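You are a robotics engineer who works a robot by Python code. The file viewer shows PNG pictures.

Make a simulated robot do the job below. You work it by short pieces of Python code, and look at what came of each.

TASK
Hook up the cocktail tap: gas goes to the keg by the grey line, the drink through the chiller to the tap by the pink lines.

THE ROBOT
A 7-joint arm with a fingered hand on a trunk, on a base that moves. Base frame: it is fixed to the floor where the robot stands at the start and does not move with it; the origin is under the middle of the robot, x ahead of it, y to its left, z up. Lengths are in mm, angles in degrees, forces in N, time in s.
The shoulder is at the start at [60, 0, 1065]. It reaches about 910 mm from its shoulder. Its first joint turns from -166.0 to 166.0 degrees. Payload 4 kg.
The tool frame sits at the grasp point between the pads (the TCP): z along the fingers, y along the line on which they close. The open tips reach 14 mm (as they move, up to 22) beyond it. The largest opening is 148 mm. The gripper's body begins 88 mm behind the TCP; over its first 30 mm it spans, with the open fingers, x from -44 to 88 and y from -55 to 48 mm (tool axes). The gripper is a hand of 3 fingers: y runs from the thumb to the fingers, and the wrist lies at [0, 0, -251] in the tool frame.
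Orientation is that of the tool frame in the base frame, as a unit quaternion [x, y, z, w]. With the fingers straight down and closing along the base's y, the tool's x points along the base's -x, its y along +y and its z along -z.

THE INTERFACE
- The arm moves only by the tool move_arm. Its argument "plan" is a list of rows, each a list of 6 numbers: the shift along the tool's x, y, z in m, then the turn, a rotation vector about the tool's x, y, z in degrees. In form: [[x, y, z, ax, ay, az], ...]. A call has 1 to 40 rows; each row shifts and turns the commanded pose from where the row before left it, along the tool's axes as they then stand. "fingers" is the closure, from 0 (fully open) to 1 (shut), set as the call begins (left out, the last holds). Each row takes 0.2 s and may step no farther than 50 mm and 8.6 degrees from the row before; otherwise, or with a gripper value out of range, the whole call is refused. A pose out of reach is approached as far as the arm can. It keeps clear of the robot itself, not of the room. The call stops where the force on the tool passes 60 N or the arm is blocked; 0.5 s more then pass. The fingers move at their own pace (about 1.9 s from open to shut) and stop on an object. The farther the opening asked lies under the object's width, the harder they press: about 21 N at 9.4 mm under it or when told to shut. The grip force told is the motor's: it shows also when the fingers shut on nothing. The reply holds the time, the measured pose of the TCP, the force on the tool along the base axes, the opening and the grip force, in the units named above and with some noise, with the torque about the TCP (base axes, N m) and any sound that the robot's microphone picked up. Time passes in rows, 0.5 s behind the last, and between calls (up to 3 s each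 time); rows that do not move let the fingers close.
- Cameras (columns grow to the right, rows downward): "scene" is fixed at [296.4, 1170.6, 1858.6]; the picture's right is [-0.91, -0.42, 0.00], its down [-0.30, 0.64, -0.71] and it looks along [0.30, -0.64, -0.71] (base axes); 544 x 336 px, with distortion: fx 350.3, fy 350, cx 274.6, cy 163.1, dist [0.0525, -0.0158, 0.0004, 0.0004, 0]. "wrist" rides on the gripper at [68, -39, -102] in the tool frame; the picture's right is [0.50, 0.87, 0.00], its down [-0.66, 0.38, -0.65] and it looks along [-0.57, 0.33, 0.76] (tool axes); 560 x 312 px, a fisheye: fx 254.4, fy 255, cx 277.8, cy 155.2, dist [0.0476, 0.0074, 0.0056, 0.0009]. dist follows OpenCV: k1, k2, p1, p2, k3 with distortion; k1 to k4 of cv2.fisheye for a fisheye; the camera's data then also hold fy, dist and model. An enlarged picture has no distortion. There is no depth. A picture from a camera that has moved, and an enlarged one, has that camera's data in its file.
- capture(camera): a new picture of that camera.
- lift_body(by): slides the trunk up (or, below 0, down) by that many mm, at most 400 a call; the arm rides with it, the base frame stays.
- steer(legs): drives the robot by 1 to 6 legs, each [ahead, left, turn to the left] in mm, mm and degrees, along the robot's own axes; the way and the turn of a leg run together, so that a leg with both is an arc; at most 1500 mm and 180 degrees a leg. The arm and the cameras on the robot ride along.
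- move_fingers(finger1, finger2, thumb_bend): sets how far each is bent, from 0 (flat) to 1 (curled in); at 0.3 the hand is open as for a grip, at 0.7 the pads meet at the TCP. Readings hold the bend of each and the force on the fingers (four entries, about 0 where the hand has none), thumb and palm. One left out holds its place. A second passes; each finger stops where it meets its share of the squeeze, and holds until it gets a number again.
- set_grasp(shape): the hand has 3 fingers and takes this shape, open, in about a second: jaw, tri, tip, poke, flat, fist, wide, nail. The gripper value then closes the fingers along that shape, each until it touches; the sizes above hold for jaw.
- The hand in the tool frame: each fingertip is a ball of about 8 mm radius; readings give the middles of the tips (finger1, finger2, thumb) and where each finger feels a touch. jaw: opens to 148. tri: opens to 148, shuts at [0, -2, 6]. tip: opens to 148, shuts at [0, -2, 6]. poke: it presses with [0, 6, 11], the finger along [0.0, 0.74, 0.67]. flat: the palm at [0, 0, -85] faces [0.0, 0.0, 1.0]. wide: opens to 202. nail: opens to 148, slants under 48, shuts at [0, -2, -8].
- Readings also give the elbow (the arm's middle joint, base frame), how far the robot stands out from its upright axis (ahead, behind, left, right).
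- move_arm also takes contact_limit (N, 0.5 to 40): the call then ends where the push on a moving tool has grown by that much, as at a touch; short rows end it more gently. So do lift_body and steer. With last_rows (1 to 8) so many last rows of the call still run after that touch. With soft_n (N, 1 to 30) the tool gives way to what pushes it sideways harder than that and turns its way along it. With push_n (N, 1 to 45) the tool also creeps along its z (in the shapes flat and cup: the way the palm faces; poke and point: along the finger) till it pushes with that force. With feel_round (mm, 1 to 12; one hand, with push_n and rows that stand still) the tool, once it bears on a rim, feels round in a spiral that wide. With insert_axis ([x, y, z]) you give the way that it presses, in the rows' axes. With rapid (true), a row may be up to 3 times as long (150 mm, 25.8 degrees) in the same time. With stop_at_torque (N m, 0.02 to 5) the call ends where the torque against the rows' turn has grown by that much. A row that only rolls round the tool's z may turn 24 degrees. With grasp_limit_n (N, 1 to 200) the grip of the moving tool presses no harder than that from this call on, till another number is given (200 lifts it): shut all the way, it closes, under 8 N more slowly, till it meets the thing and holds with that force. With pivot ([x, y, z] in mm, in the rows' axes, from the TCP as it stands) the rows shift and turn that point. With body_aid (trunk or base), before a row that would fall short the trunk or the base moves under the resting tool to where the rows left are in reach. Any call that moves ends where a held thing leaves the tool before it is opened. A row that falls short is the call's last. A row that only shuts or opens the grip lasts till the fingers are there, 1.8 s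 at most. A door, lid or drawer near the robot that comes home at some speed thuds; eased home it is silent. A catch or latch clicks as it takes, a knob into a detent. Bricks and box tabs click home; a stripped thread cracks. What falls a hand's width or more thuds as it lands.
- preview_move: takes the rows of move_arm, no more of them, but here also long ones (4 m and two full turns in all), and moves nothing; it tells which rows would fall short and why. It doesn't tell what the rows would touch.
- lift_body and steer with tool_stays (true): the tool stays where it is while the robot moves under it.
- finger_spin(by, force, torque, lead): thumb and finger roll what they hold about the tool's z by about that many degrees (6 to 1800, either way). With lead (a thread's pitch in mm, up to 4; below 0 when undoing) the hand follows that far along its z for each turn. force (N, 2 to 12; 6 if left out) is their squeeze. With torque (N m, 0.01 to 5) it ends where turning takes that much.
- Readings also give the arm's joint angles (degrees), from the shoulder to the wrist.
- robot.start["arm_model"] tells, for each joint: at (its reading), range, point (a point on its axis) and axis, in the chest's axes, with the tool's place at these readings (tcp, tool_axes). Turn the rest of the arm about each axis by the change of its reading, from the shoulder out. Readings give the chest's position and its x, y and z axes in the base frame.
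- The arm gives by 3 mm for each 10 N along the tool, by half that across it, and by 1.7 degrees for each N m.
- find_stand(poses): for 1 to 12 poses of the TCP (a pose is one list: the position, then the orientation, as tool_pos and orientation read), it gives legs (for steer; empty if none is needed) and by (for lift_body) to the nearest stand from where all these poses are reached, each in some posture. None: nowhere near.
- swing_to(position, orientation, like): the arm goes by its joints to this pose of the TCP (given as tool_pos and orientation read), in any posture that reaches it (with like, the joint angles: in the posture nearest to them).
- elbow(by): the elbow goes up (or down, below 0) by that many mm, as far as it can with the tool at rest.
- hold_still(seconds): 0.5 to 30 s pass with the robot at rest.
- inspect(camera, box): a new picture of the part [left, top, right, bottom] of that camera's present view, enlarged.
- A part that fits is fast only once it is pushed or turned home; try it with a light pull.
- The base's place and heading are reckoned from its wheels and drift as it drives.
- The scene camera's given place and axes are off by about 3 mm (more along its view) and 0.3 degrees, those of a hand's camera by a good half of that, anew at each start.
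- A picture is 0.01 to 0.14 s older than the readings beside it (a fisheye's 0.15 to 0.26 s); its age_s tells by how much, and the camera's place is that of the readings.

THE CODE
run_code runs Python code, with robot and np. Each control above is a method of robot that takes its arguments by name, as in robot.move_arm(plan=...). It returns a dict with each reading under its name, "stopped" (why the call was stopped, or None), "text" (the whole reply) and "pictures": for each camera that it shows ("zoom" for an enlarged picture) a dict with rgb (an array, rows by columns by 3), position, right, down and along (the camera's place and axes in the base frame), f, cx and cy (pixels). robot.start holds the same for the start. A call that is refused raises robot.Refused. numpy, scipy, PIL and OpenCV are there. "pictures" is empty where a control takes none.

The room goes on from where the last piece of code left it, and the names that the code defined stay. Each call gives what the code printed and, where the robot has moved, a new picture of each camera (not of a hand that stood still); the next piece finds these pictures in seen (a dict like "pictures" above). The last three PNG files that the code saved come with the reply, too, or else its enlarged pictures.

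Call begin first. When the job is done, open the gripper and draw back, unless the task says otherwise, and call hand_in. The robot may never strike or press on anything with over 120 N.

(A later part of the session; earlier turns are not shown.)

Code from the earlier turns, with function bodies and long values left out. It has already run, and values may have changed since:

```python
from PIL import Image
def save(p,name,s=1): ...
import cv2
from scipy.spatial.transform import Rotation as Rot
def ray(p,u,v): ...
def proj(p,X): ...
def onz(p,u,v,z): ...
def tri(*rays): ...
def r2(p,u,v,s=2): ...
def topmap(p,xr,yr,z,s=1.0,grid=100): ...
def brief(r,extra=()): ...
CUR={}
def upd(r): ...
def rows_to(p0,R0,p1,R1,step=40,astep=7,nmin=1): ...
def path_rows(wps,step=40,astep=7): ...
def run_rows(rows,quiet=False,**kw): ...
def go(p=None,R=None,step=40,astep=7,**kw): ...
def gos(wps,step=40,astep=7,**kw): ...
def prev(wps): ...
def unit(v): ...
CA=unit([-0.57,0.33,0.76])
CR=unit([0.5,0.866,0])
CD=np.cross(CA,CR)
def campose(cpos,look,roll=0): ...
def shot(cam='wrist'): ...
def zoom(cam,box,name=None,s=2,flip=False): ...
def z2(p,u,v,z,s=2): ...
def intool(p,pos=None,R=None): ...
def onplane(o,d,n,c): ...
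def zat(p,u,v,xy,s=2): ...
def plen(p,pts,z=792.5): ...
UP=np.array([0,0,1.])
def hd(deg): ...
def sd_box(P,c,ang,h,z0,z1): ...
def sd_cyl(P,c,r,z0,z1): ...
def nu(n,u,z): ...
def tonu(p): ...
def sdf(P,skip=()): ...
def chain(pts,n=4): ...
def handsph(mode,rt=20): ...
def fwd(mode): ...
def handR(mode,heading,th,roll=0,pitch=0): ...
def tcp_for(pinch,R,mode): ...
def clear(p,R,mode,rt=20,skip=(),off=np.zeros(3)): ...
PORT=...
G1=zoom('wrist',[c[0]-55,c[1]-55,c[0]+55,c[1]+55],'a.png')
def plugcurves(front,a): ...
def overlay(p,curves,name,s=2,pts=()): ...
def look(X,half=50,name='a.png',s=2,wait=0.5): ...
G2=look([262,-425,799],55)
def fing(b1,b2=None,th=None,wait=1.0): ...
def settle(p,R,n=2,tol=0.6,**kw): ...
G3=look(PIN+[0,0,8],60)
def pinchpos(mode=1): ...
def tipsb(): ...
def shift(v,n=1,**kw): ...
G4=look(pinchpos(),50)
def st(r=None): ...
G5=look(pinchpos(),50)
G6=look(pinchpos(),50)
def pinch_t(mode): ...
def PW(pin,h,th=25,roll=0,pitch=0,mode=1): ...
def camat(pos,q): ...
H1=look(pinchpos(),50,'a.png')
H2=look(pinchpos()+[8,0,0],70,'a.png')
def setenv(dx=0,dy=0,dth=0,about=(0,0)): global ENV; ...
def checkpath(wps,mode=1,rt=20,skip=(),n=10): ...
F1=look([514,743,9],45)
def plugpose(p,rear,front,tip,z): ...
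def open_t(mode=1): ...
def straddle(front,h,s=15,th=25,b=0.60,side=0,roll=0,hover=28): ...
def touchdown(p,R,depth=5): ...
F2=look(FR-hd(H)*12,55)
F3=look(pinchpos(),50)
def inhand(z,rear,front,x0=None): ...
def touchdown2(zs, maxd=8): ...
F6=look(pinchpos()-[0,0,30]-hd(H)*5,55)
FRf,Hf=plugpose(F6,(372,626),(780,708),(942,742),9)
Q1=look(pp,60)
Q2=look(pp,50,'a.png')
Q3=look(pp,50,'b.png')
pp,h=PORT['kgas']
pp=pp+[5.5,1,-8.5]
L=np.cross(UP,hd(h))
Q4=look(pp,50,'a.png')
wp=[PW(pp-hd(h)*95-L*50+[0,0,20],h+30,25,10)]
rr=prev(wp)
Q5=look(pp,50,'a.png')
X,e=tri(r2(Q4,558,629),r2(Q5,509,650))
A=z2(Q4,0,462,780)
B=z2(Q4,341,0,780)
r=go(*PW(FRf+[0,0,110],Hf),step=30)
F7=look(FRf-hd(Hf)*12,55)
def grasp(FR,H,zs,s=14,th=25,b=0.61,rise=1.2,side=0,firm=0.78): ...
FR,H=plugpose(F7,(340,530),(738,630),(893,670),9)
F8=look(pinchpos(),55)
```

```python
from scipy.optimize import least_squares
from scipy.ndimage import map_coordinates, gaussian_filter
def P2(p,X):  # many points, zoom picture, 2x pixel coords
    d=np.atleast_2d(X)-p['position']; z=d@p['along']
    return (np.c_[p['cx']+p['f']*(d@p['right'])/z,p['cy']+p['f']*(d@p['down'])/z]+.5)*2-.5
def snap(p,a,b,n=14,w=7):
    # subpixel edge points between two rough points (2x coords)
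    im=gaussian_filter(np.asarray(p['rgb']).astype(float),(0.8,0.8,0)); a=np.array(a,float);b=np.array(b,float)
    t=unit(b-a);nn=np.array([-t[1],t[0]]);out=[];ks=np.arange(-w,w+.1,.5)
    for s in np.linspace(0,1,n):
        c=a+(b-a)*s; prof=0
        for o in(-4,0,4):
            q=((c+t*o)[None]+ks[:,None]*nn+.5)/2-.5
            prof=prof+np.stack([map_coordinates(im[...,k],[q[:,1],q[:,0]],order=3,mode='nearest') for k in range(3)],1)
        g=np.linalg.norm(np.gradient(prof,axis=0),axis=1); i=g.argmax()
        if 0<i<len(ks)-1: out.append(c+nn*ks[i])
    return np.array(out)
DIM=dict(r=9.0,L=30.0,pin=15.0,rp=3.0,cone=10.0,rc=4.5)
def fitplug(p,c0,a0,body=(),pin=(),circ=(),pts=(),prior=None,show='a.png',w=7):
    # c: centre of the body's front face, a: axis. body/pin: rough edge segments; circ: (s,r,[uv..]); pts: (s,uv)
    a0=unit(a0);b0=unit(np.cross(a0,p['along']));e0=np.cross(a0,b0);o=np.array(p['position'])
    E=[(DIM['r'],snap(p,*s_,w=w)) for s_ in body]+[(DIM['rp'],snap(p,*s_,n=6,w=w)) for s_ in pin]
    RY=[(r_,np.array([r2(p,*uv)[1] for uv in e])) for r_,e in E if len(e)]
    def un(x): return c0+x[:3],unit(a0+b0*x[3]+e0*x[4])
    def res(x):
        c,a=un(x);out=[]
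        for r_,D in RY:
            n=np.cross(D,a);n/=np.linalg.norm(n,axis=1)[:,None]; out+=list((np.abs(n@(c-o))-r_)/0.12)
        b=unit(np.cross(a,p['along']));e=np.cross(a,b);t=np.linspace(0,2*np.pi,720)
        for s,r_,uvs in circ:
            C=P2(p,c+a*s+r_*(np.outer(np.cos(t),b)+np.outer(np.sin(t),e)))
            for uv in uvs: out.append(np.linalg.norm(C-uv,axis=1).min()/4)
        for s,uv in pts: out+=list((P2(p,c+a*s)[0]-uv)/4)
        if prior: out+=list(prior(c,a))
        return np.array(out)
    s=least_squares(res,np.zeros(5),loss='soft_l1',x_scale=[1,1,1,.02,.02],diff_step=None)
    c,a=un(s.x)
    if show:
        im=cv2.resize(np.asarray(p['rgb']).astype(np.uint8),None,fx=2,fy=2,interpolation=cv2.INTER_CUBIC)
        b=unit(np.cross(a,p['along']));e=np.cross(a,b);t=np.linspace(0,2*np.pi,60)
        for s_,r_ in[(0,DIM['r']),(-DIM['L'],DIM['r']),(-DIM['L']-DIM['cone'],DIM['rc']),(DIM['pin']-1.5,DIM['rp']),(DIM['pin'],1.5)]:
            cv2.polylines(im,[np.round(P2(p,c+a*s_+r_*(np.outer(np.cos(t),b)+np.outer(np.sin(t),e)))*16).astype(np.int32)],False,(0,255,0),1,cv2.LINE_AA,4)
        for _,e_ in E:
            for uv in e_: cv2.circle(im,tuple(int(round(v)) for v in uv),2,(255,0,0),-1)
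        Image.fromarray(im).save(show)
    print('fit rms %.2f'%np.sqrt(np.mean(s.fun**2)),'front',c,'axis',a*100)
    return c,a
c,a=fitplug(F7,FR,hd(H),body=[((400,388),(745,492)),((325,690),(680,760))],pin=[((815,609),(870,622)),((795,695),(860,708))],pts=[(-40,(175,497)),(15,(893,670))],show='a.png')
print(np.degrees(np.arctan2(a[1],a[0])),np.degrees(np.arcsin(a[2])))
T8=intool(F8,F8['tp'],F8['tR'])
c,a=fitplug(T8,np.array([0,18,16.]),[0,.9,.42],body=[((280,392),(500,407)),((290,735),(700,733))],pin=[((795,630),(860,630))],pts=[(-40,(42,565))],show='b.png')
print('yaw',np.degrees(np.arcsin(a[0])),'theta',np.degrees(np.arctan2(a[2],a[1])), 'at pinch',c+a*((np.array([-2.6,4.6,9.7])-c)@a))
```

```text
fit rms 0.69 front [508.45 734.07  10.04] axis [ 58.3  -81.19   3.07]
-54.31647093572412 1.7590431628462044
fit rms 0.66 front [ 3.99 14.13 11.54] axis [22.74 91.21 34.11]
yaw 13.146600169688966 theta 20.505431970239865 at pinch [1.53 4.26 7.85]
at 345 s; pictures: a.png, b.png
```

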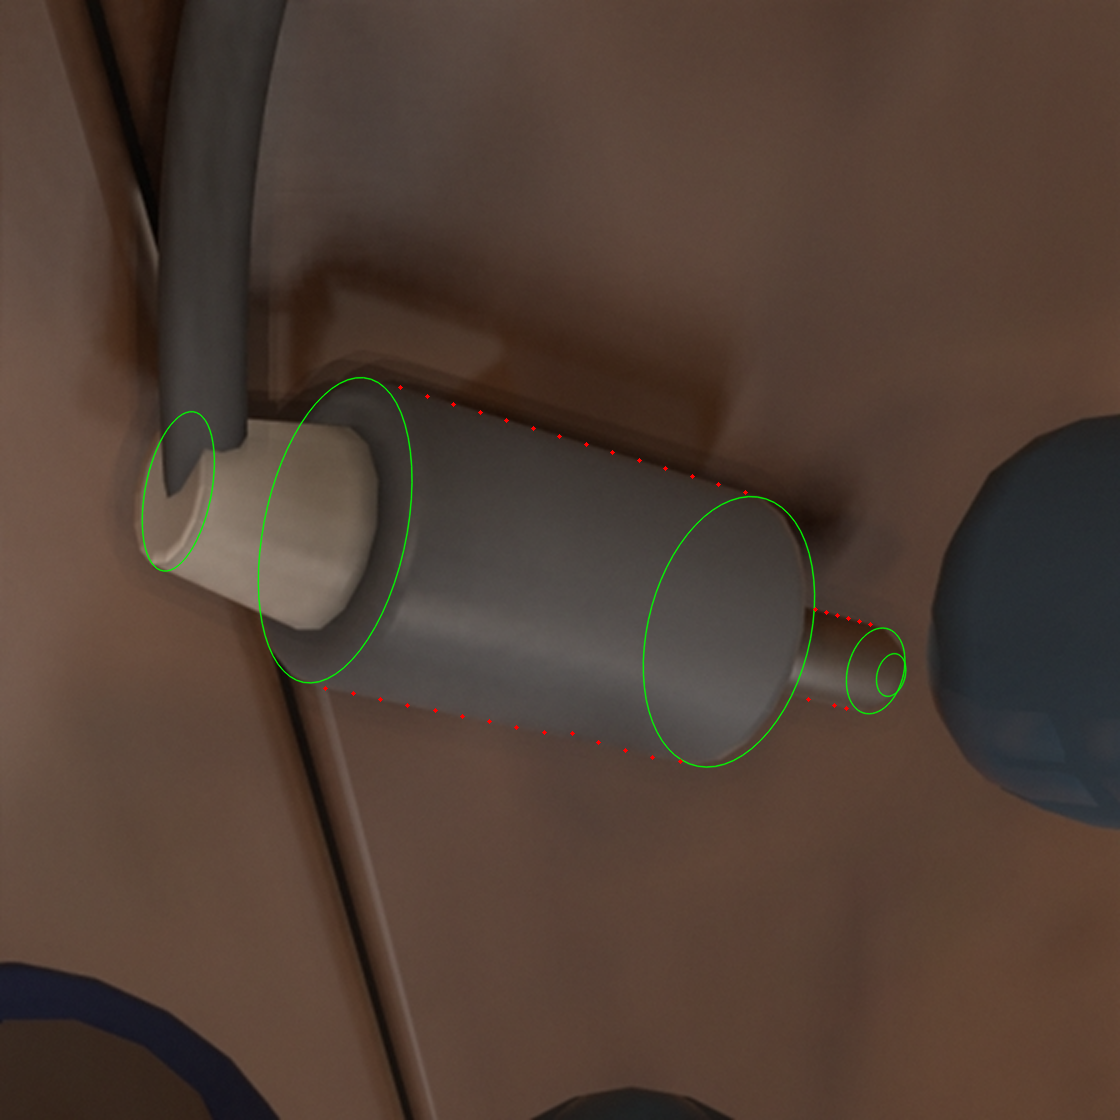

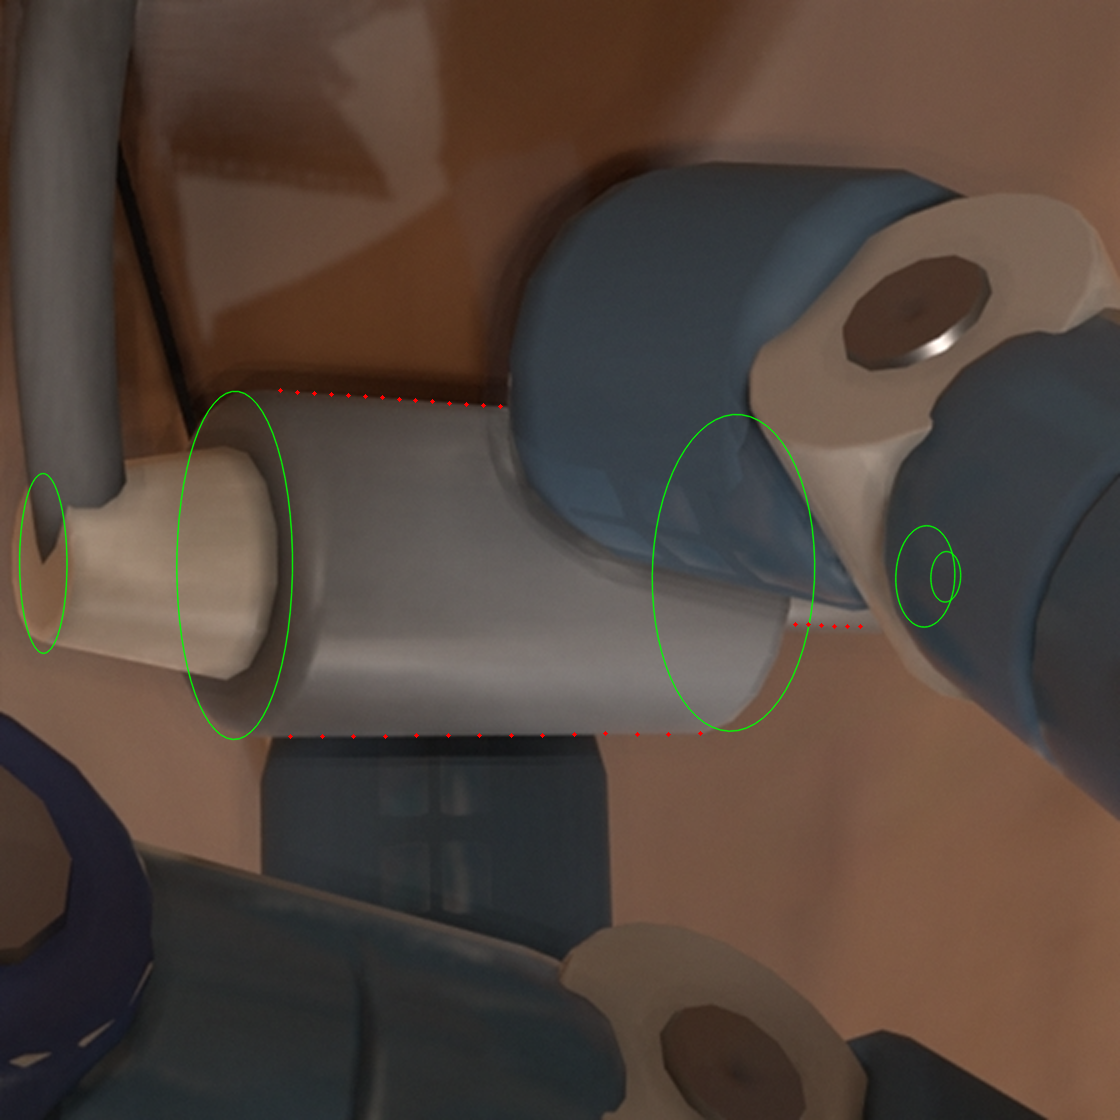

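```python
MC=np.c_[CR,CD,CA]
def toolR(p): return Rot.from_matrix(np.c_[p['right'],p['down'],p['along']]@MC.T)
def tcam(z):  # camera in tool frame, nominal place
    t=dict(z); t['position']=np.array([67.7,-38.3,-103.]); t['right'],t['down'],t['along']=CR,CD,CA; return t
print([intool(z,z['tp'],z['tR'])['position'] for z in (G2,G3,G4,G5,G6,H1,H2,F1,F2,F3,F7,F8,Q1,Q2,Q3,Q4,Q5)])
print(np.mean([intool(z,z['tp'],z['tR'])['position'] for z in (G2,G3,G4,G5,G6,H1,H2,F1,F2,F3,F7,F8,Q1,Q2,Q3,Q4,Q5)],0),np.mean([intool(z,z['tp'],z['tR'])['along'] for z in (G2,G3,G4,G5,G6,H1,H2,F1,F2,F3,F7,F8,Q1,Q2,Q3,Q4,Q5)],0)*100,CA*100)
IH=[]
for z,tips,body,pn,pts in [(F8,[-2.6,4.6,9.7],[((280,392),(500,407)),((290,735),(700,733))],[],[(-40,(42,565))]),
  (F3,[-3.2,3.9,8.6],[((250,342),(490,392)),((200,718),(660,776))],[],[(-40,(-12,478))]),
  (G6,[-.15,3.9,8.6],[((275,252),(445,286)),((200,633),(650,680))],[],[(-40,(15,405))]),
  (G5,[-.2,4.8,11.6],[((330,243),(495,279)),((240,612),(700,668))],[],[(-40,(60,390))]),
  (H1,[.9,2.6,7.4],[((400,183),(505,250)),((225,497),(690,773))],[((850,607),(940,660)),((795,700),(960,803))],[(-40,(105,215)),(15,(1040,790))])]:
    t=tcam(z); P=[onplane(*r2(t,*((np.array(body[0][0])+body[1][0])/2)),[1,0,0],tips[0])]
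    c,a=fitplug(t,np.array([0,18,15.]),[0,.95,.3] if z is not H1 else [0,1,-.2],body=body,pin=pn,pts=pts,show=None)
    q=c+a*((np.array(tips)-c)@a); print('  yaw %.1f theta %.1f'%(np.degrees(np.arcsin(a[0])),np.degrees(np.arctan2(a[2],a[1]))),'axis - tips',q-tips); IH.append(q-tips)
FL=[]
for z,zs,c0,h0,body,pts in [(F7,8.7,FR,H,[((400,388),(745,492)),((325,690),(680,760))],[(-40,(175,497)),(15,(893,670))]),
  (F6,8.7,FRf,Hf,[((430,482),(790,577)),((360,779),(740,840))],[(-40,(205,592)),(15,(942,742))]),
  (F2,8.7,np.array([522,728,9.]),-58,[((375,407),(740,505)),((320,708),(670,769))],[(-40,(160,520)),(15,(875,675))]),
  (G3,789.3,np.array([253.8,-411,790.]),81,[((375,347),(690,433)),((310,618),(630,670))],[(-40,(177,445))]),
  (G2,789.3,np.array([253.8,-411,790.]),81,[((475,272),(745,415)),((385,478),(655,605))],[(-40,(293,307)),(15,(853,590))]),
  (G1,789.3,np.array([253.8,-411,790.]),81,[((405,355),(680,435)),((365,567),(645,628))],[(-40,(245,424)),(15,(810,570))])]:
    c,a=fitplug(z,c0,hd(h0),body=body,pts=pts,show=None); m=c-a*15; print('  mid',m,'dz',m[2]-zs); FL.append((z,m,zs))
```

```text
[array([  68.27,  -37.14, -102.82]), array([  66.93,  -37.86, -102.7 ]), array([  66.97,  -38.46, -104.05]), array([  67.45,  -37.44, -104.05]), array([  66.49,  -39.16, -103.93]), array([  67.88,  -39.53, -103.46]), array([  68.4 ,  -39.63, -104.56]), array([  69.09,  -38.73, -102.49]), array([  68.56,  -37.79, -103.15]), array([  67.11,  -39.28, -103.24]), array([  69.73,  -38.57, -104.2 ]), array([  69.11,  -39.03, -104.44]), array([  68.31,  -38.11, -102.92]), array([  67.58,  -37.81, -102.63]), array([  66.5 ,  -38.74, -103.11]), array([  69.28,  -38.27, -102.72]), array([  66.84,  -37.94, -102.97])]
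[  67.91  -38.44 -103.38] [-56.63  32.64  75.68] [-56.68  32.81  75.57]
fit rms 0.34 front [ 0.88 14.67 14.03] axis [15.75 90.43 39.68]
  yaw 9.1 theta 23.7 axis - tips [ 1.69 -0.21 -0.18]
fit rms 0.46 front [-1.05 14.42 15.18] axis [ 2.87 92.81 37.11]
  yaw 1.6 theta 21.8 axis - tips [ 1.8  -0.86  2.02]
fit rms 0.09 front [ 1.49 17.09 15.85] axis [-1.79 89.28 45.02]
  yaw -1.0 theta 26.8 axis - tips [ 1.91 -0.21  0.49]
fit rms 0.10 front [ 1.33 18.51 17.82] axis [ 2.33 91.74 39.73]
  yaw 1.3 theta 23.4 axis - tips [ 1.18 -0.13  0.23]
fit rms 1.32 front [ 2.1  18.86 10.47] axis [  2.46  97.06 -23.96]
  yaw 1.4 theta -13.9 axis - tips [0.83 1.63 6.68]
fit rms 0.71 front [508.49 734.1   10.03] axis [ 58.54 -81.02   3.01]
  mid [499.71 746.25   9.58] dz 0.877990829586123
fit rms 0.83 front [507.37 734.7   10.54] axis [ 58.41 -81.13   2.62]
  mid [498.6  746.87  10.15] dz 1.4458955440053316
fit rms 0.68 front [521.1  729.55  10.52] axis [ 54.4  -83.83   3.52]
  mid [512.94 742.12   9.99] dz 1.2884176469921673
fit rms 0.63 front [ 255.62 -413.23  787.79] axis [21.32 97.36 -8.18]
  mid [ 252.42 -427.83  789.02] dz -0.28248379527690304
fit rms 0.42 front [ 253.72 -411.7   791.49] axis [16.31 98.57  4.32]
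  mid [ 251.27 -426.48  790.85] dz 1.54504127333621
fit rms 0.61 front [ 255.01 -411.19  789.21] axis [13.98 98.93  4.26]
  mid [ 252.91 -426.03  788.58] dz -0.7244289861129118
at 345 s; pictures: none, as the robot has not moved
```

```python
CAMT=np.array([66.4,-38.1,-102.7]); DCAM=np.array([-1.5,0.3,0.7])
def tcam(z):
    t=dict(z); t['position']=CAMT.copy(); t['right'],t['down'],t['along']=CR,CD,CA; return t
def fixcam(z):  # mean of the camera's own reading and the tool's, with the mount correction
    t=dict(z); R=toolR(z); pos=np.array(z['position'])+R.apply(DCAM)
    if 'tp' in z: pos=(pos+z['tp']+z['tR'].apply(CAMT))/2
    t['position']=pos; return t
Xg,e=tri(r2(fixcam(Q1),542,628),r2(fixcam(Q2),554,613),r2(fixcam(Q3),552,628));print(Xg,e)
Xk,e=tri(r2(fixcam(Q4),558,629),r2(fixcam(Q5),509,650));print(Xk,e)
PORT['gas']=(Xg,-8.0);PORT['kgas']=(Xk,5.5)
def ins_pose(port,ct,at,gap,roll=0,pitch=0):
    P,h=PORT[port]; a=hd(h); l=np.cross(UP,a)
    ut=unit(np.array([0,0,-1.])+at*at[2]); u=UP*np.cos(np.radians(roll))+l*np.sin(np.radians(roll))
    R=Rot.from_matrix(np.c_[a,np.cross(u,a),u]@np.c_[at,np.cross(ut,at),ut].T)
    R=Rot.from_rotvec(-l*np.radians(pitch))*R
    return P-a*gap-R.apply(ct+at*15),R
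ct=np.array([0.88,14.67,14.03])+DCAM+[.2,0,-.4]; at=unit([15.75,90.43,39.68])
r=gos([PW([480,770,150],-45,pitch=10),PW(nu(200,900,390),-15,pitch=25)],step=30,astep=6)
r=upd(robot.lift_body(by=400)); brief(r)
if not r['stopped']:
    r=upd(robot.lift_body(by=90))
    wp=[ins_pose('gas',ct,at,60),ins_pose('gas',ct,at,14)];checkpath(wp)
    r=gos(wp,step=20,astep=6); st()
    I1=look(pinchpos()+hd(-8)*12,70)
```

```text
[634.57 759.2  830.97] [0.54 0.11 0.65]
[538.18 470.6  830.69] [0.82 0.82]
t 347.7 pos [455.7, 799.3, 392.6] q [0.721, 0.549, 0.256, 0.337] F [0.1, 0.1, 0.3] T [0.0, -0.01, -0.01] open 38.9 gf 4.6 stop None joint angles:[-38.5, 34.8, -23.2, 137.9, 6.9, -38.0, 15.5]
t 353.1 pos [455.1, 798.2, 792.0] q [0.721, 0.548, 0.257, 0.337] F [-0.5, 0.9, -1.2] T [0.01, 0.0, -0.02] open 38.9 gf 4.9 stop None
clearance [(45.2, 'table', 'f2'), (21.6, 'gasbase', 'f1')]
t 357.0 pos [586.9, 771.3, 839.9] q [0.791, 0.578, 0.145, 0.139] F [-0.8, 0.0, -0.7] T [0.02, 0.03, -0.02] open 39.0 gf 5.3 stop None joint angles:[-6.1, 49.5, 5.7, 88.2, -12.1, 19.5, 19.9]
pos [586.7, 771.3, 839.8] bend [0.67, 0.63, 1.0] tips [[11.9, 3.8, 7.9], [-17.5, 5.0, 10.9], [-0.3, 27.4, -38.1]] ff [4.9, 4.8, 0.1, 0.0, 0.1, 0.0] touch [[7.2, 3.7, 8.8], [-10.8, 5.0, 10.8], None] F [-0.15, 0.08, -0.54] T [-0.01, 0.01, 0.02]
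at 358 s; pictures: scene, wrist, a.png
```

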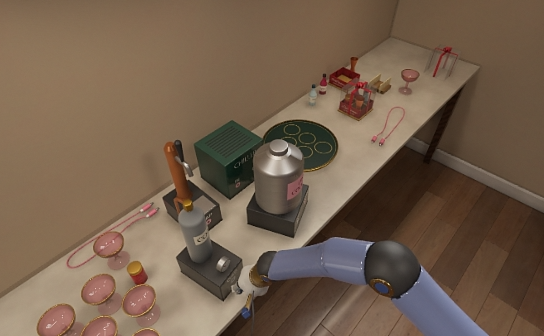

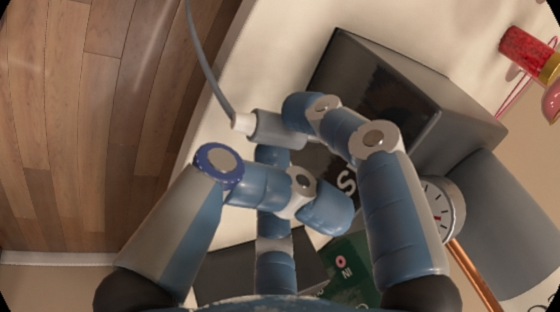

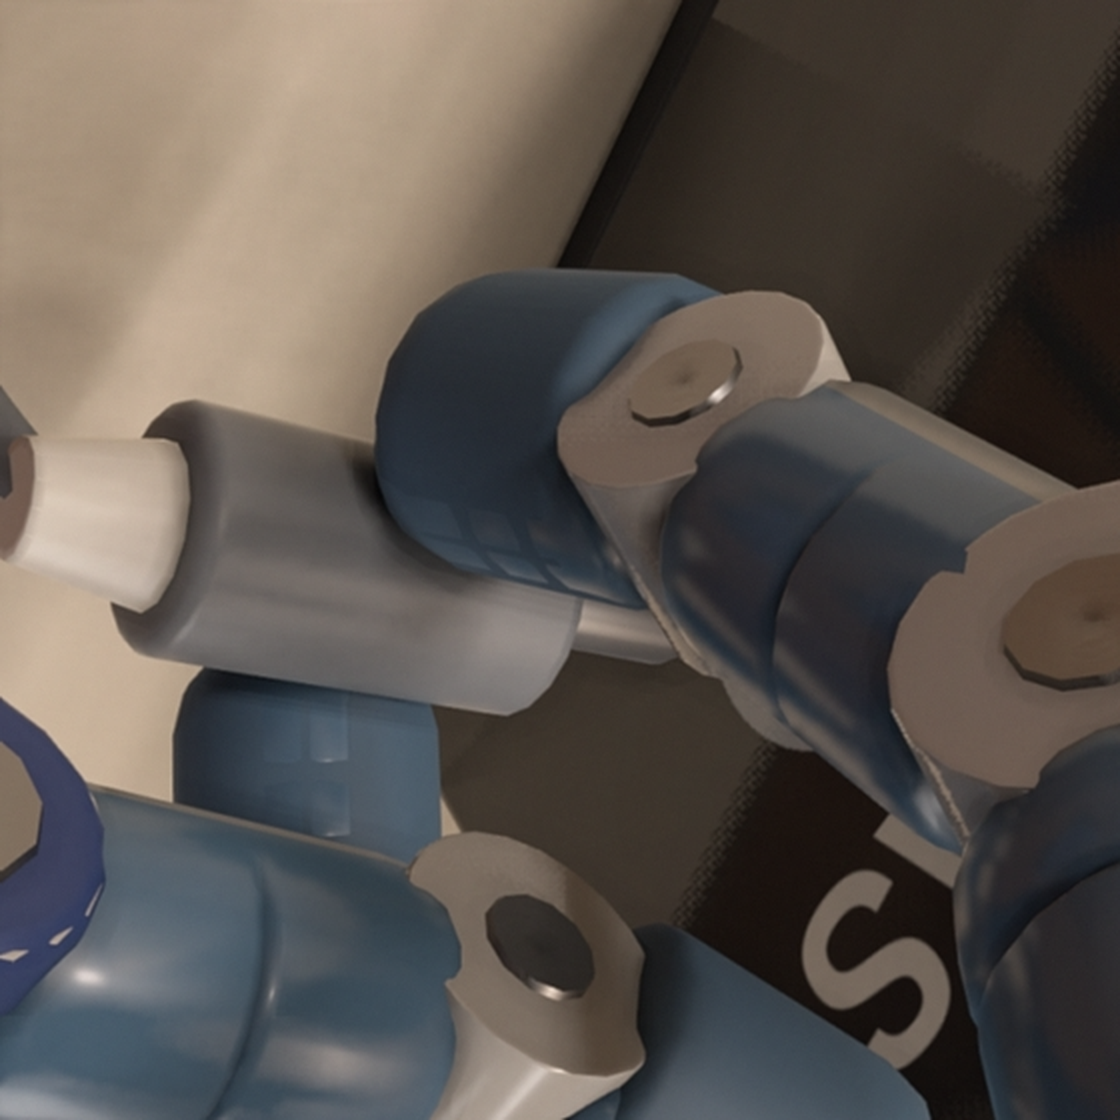

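```python
def fit_inhand(z,body,pin=(),pts=(),c0=None,a0=None,show='a.png',circ=()):
    tp=np.array(CUR['r']['fingertips'])[:2]; m=tp.mean(0)
    def prior(c,a):
        q=c+a*((m-c)@a); return [(q[0]-m[0])/0.25]
    c,a=fitplug(tcam(z),ct if c0 is None else c0,at if a0 is None else a0,body=body,pin=pin,pts=pts,prior=prior,show=show,circ=circ)
    q=c+a*((m-c)@a); print('yaw %.1f theta %.1f'%(np.degrees(np.arcsin(a[0])),np.degrees(np.arctan2(a[2],a[1]))),'axis - tips',q-m,'s %.1f'%((c-q)@a),'tips yaw %.1f'%np.degrees(np.arcsin(-unit(tp[0]-tp[1])@unit([0,a[1],a[2]]))))
    return c,a
def tipinfo(port):
    P,h=PORT[port]; T=CUR['p']+CUR['R'].apply(ct+at*15)-P; F=np.array(CUR['r'].get('mean force') or CUR['r']['force']); B=np.c_[hd(h),np.cross(UP,hd(h)),UP]
    print('   tip (in,left,up)',T@B,'force',F@B,'ff',CUR['r']['finger forces'][:2],'tips',CUR['r']['fingertips'][:2]); return T@B
def push(port,d,lim,step=1.0,**kw):
    n=max(1,int(np.ceil(abs(d)/step))); r=shift(hd(PORT[port][1])*d,n,contact_limit=lim,quiet=True,**kw); print('push',r['stopped'] and r['stopped'][:60],r['force'])
    upd(robot.hold_still(seconds=0.5)); return tipinfo(port)
ct,at=fit_inhand(I1,body=[((210,404),(370,441)),((150,657),(495,713))],pin=[((580,652),(645,662))],pts=[(-40,(15,497))])
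p,R=ins_pose('gas',ct,at,5); print(clear(*ins_pose('gas',ct,at,-15),1))
go(p,R,step=5,astep=3,quiet=True); settle(p,R,n=1); upd(robot.hold_still(seconds=0.5)); tipinfo('gas')
push('gas',12,3)
I2=look(pinchpos()+hd(-8)*8,70,'b.png')
```

```text
fit rms 0.55 front [-2.35 15.42 15.19] axis [ 6.05 95.13 30.24]
yaw 3.5 theta 17.6 axis - tips [-0.29 -0.64  2.08] s 12.3 tips yaw 4.0
(-6.3, 'gasbase', 'f1')
   tip (in,left,up) [-4.29 -0.52  2.14] force [ 0.13 -0.01 -0.54] ff [4.8, 4.8] tips [[11.9, 3.8, 7.9], [-17.5, 5.0, 10.9]]
push stopped in row 8: the force on the tool changed by as much a [-2.0, -0.2, -0.2]
   tip (in,left,up) [ 1.49 -0.01  1.54] force [-1.55  0.31 -0.62] ff [5.0, 5.0] tips [[12.2, 2.4, 7.9], [-16.7, 3.8, 10.4]]
at 367 s; pictures: scene, wrist, a.png, b.png
```

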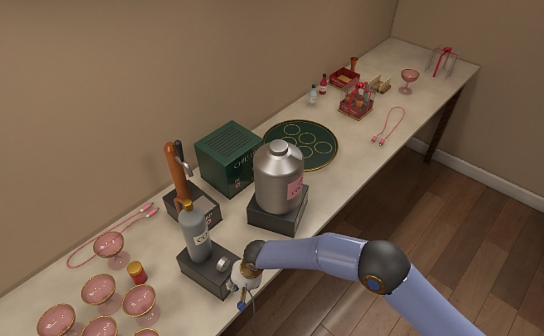

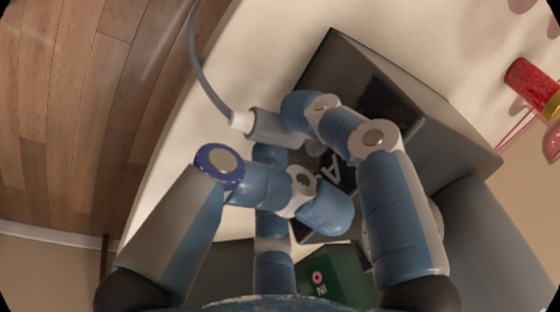

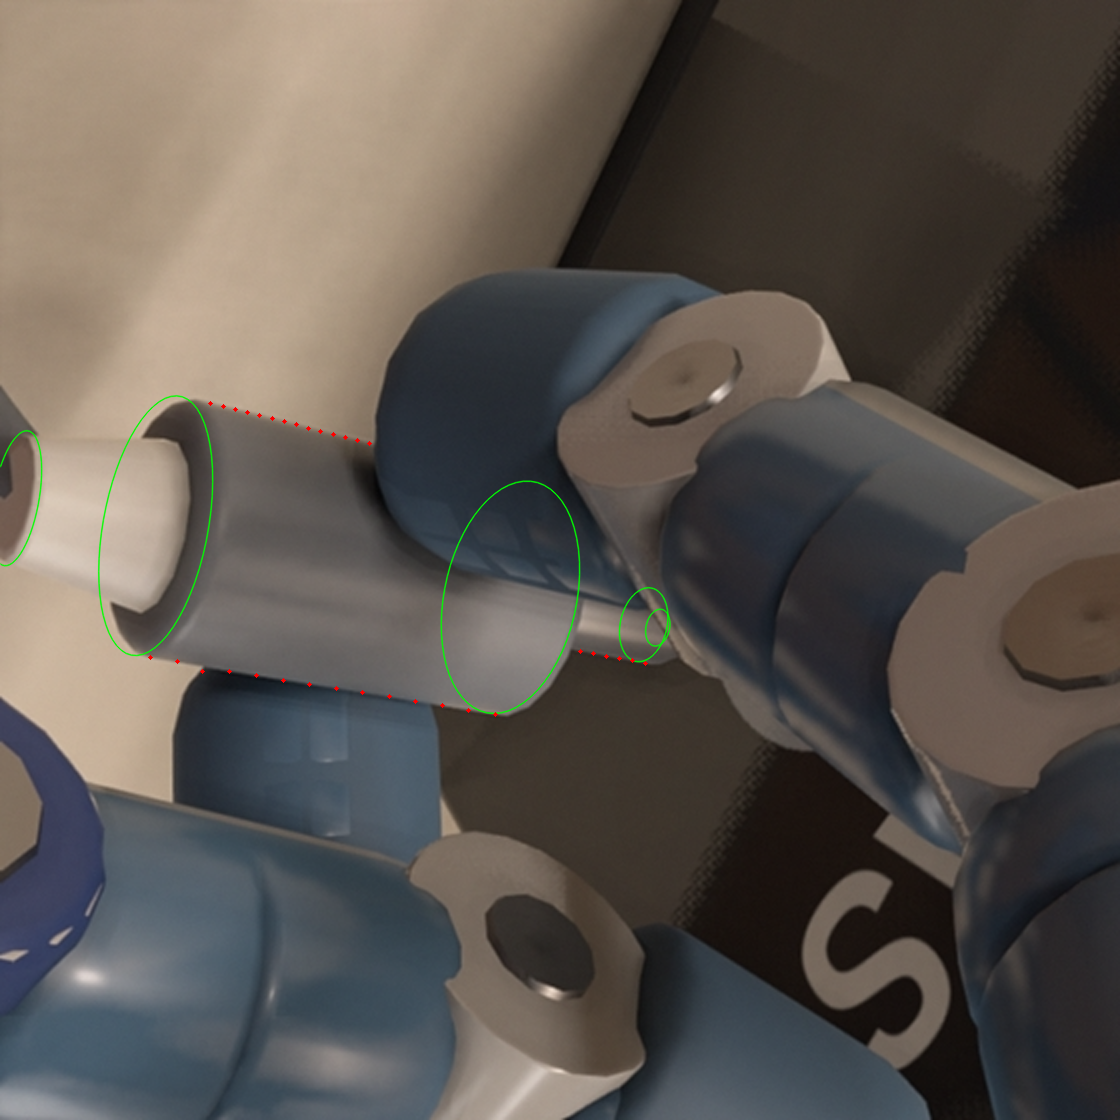

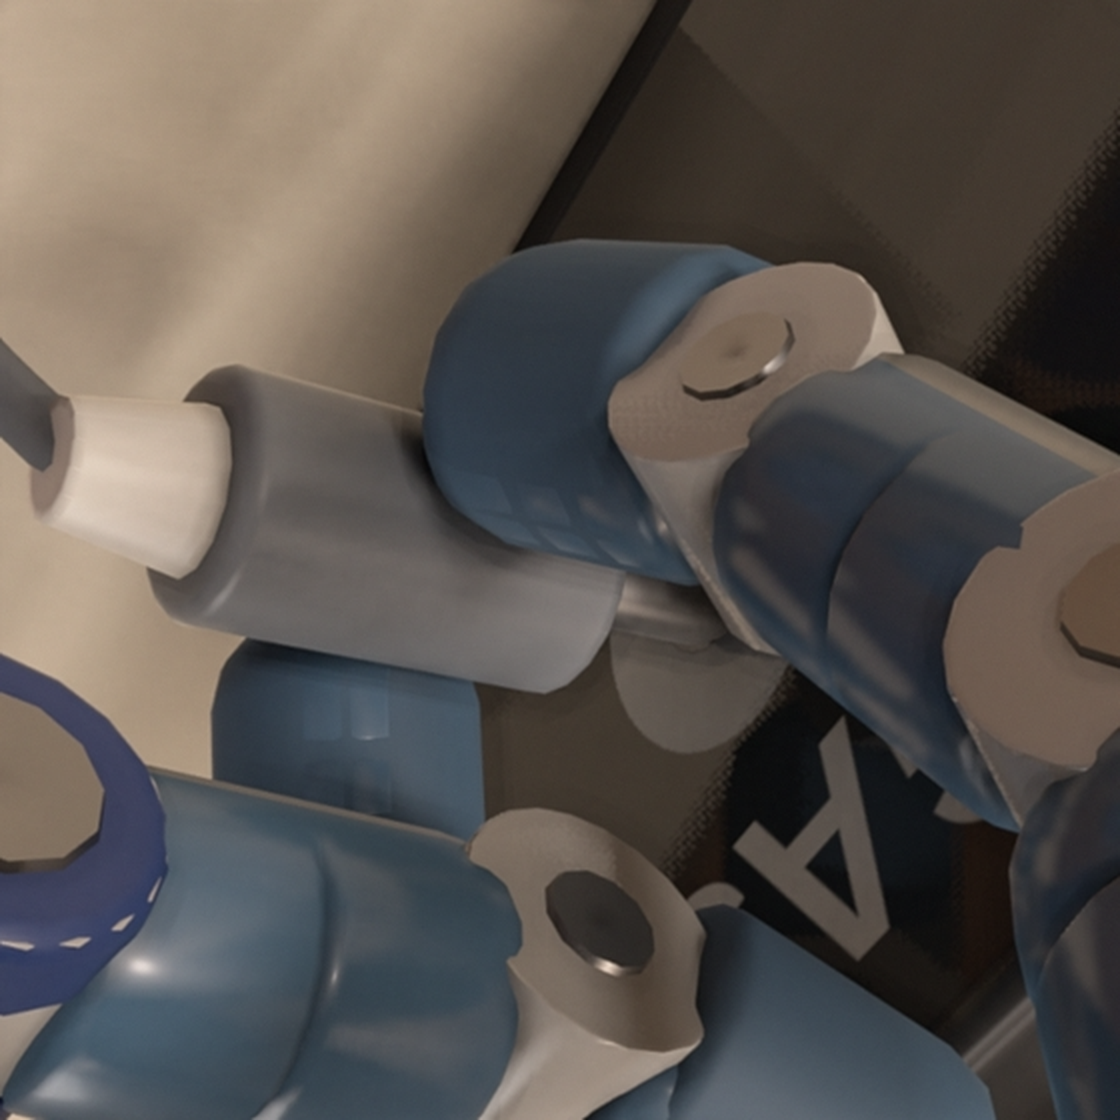

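```python
a_=hd(-8)
rows=[[*map(float,CUR['R'].inv().apply(v)/1000),0,0,0] for v in (-a_*2.5,-UP*2.2)]
run_rows(rows,quiet=True)
push('gas',12,4)
I3=look(pinchpos()+hd(-8)*8,70,'b.png')
```

```text
push stopped in row 11: the force on the tool changed by as much  [-2.8, -0.5, -0.8]
   tip (in,left,up) [ 6.74 -0.69 -0.96] force [-2.34 -0.33 -0.39] ff [5.2, 4.9] tips [[13.1, 2.4, 7.5], [-16.0, 3.0, 9.9]]
at 375 s; pictures: scene, wrist, b.png
```

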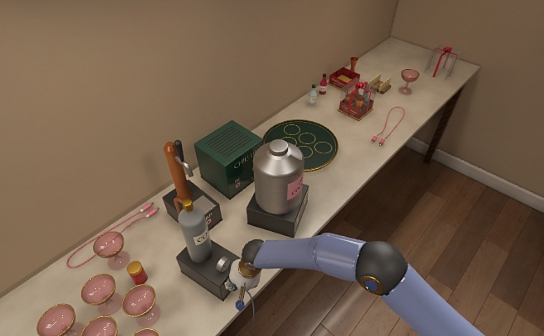

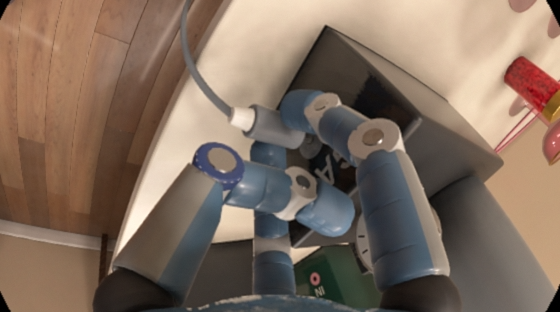

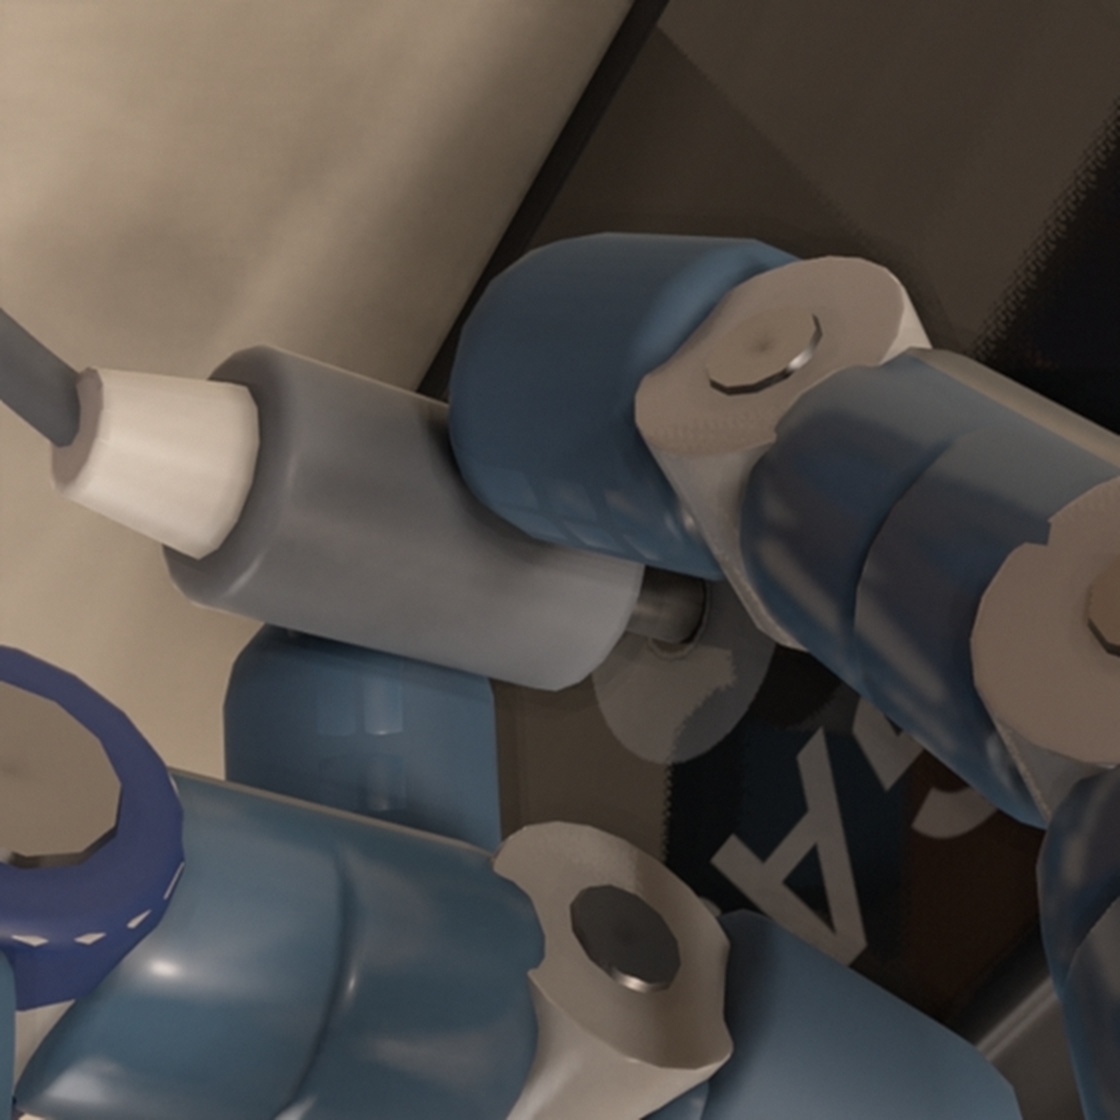

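```python
shift(UP*1.8,quiet=True)
push('gas',14,7); print(CUR['r'].get('touch'))
I4=look(pinchpos()+hd(-8)*8,70,'b.png')
```

```text
push stopped in row 14: the force on the tool changed by as much  [-4.7, -1.0, 1.2]
   tip (in,left,up) [17.47  0.6   2.19] force [-4.26 -1.06  0.95] ff [5.0, 5.6] tips [[11.5, 2.7, 6.9], [-15.7, -0.4, 8.1]]
[[6.2, 1.0, 9.8], [-10.2, 0.2, 10.9], None]
at 380 s; pictures: scene, wrist, b.png
```

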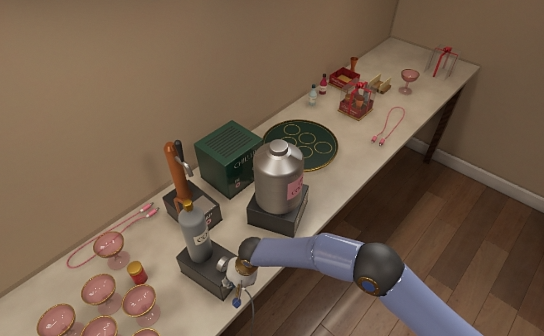

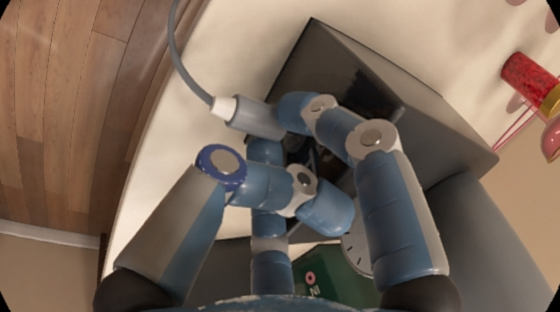

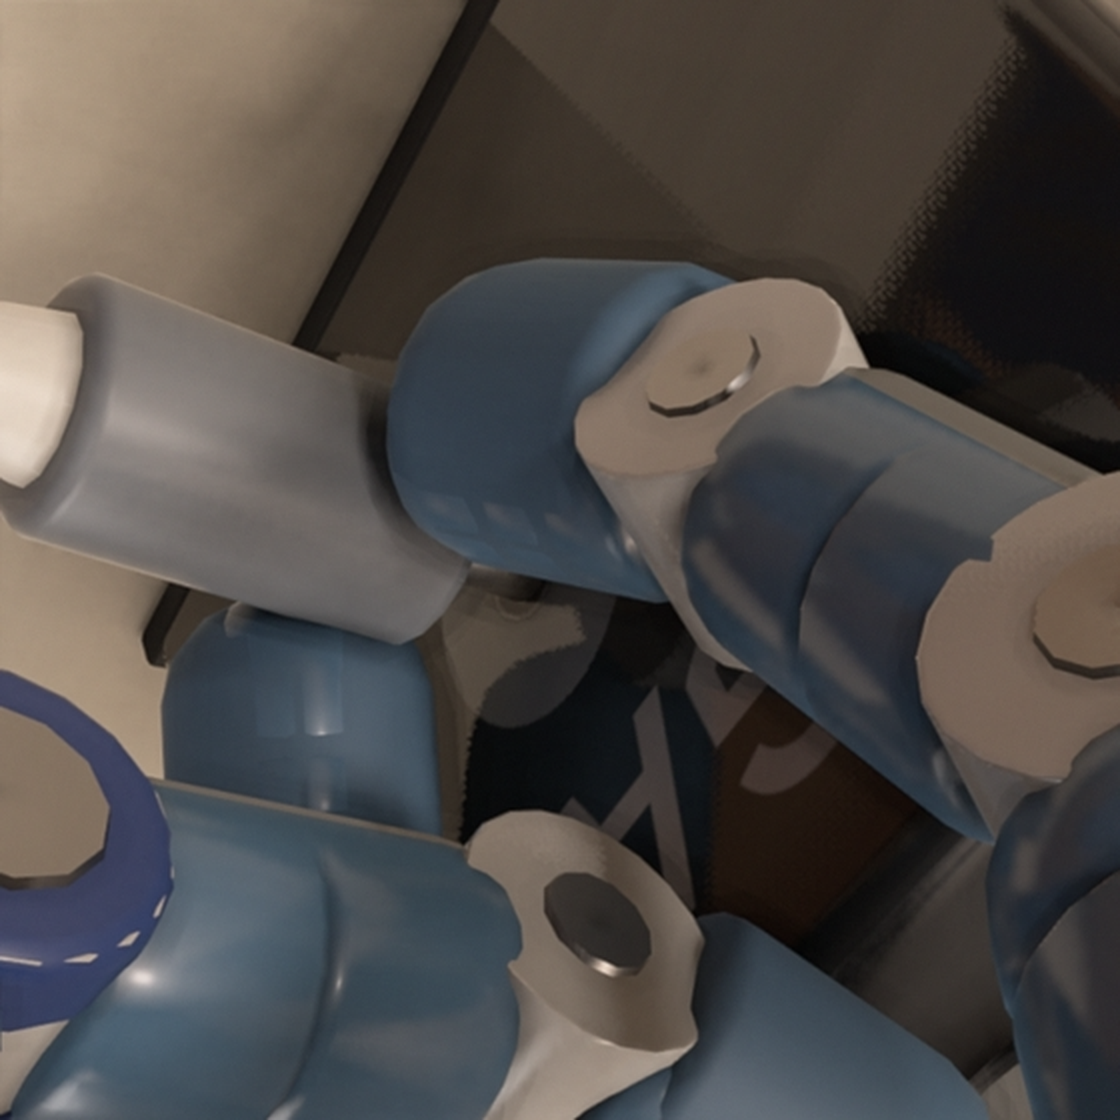

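```python
def rel(port,z,c,a):
    P,h=PORT[port];B=np.c_[hd(h),np.cross(UP,hd(h)),UP]; C=z['tp']+z['tR'].apply(c);A=z['tR'].apply(a)@B
    T=(C-P)@B+A*15; print('tip rel',T,'yaw %.1f pitch %.1f'%(np.degrees(np.arcsin(A[1])),np.degrees(np.arcsin(A[2]))),'axis at face',T-A*T[0]/A[0])
circ4=[(0,9,[(470,565),(450,605),(425,630)])]
c4,a4=fit_inhand(I4,body=[((120,280),(380,382)),((30,538),(385,640))],circ=circ4+[(-30,9,[(50,300),(0,512)])],show='a.png'); rel('gas',I4,c4,a4)
c3,a3=fitplug(tcam(I3),ct,at,body=[((280,349),(445,402)),((205,606),(540,688))],pin=[((632,632),(675,644))],pts=[(-40,(78,430))],circ=[(0,9,[(640,590),(615,645)])],show='b.png'); rel('gas',I3,c3,a3)
for z,uv in ((I3,(680,612)),):
    t=fixcam(z);X=onplane(*r2(t,*uv),hd(-8),PORT['gas'][0]@hd(-8));print(X-PORT['gas'][0])
```

```text
fit rms 1.01 front [-2.38  3.37 14.63] axis [-2.29 96.97 24.33]
yaw -1.3 theta 14.1 axis - tips [-0.19 -1.56  6.18] s 3.9 tips yaw -5.7
tip rel [ 5.76  0.04 -0.02] yaw -4.7 pitch 3.5 axis at face [ 0.    0.51 -0.38]
fit rms 0.72 front [-1.79 13.13 13.69] axis [-0.9  95.93 28.23]
tip rel [ 4.1  -1.04  0.19] yaw -3.9 pitch 1.1 axis at face [ 0.   -0.77  0.11]
[0.02 0.18 1.13]
at 380 s; pictures: a.png, b.png
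```

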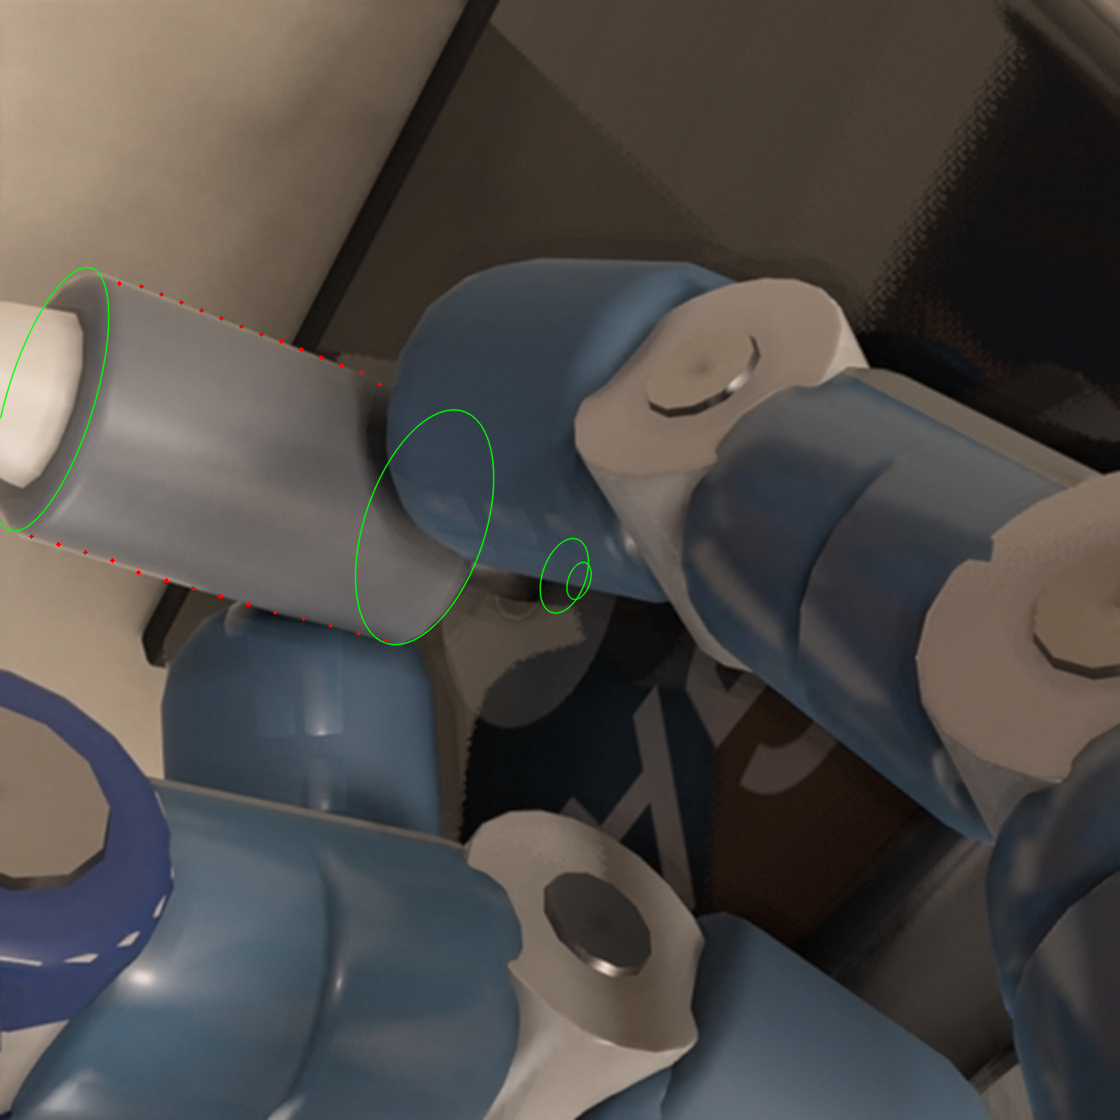

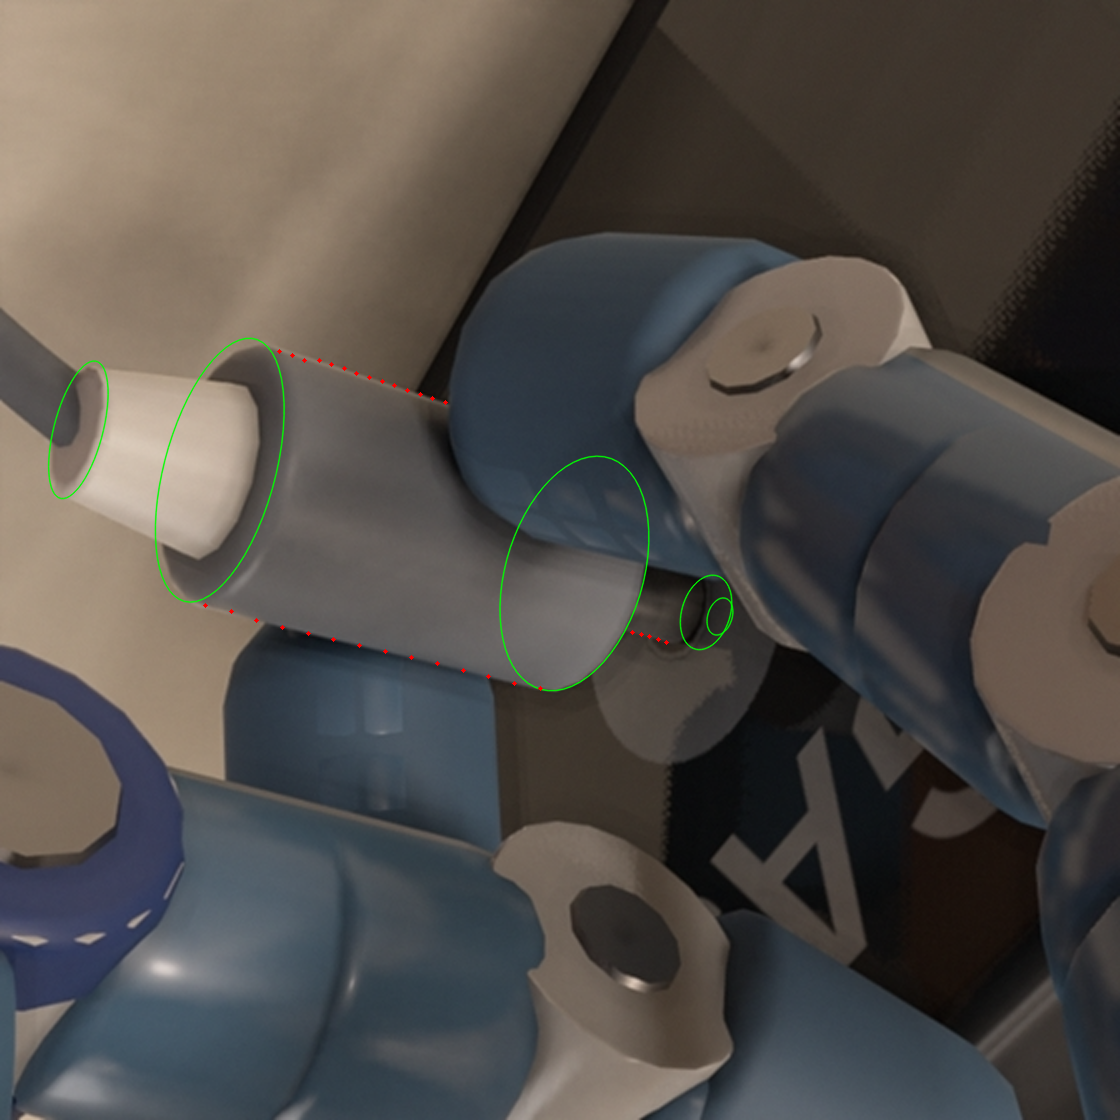

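```python
r=robot.move_fingers(finger1=0.60,finger2=0.60); upd(r); print([l for l in r['text'].split('\n') if 'heard' in l])
def rear_pose(port,depth,s,th=25,roll=0,up=0,left=0):
    P,h=PORT[port]; R=handR(1,h,th,roll)
    return P+hd(h)*(depth-15-s)+UP*up+np.cross(UP,hd(h))*left-R.apply([0,7.0,6.0]),R
p,R=rear_pose('gas',5.8,39,up=-2,left=2.5)
go(p,R,step=12,astep=4); 
I5=look(pinchpos()+hd(-8)*15,70,'a.png')
```

```text
[]
t 382.6 pos [583.3, 773.3, 831.7] q [0.738, 0.64, 0.139, 0.163] F [0.2, 0.4, -0.5] T [-0.01, -0.02, 0.02] open 37.7 gf 0.1 stop None joint angles:[-6.6, 49.4, 5.5, 90.9, -16.1, 15.6, 14.5]
at 383 s; pictures: scene, wrist, a.png
```

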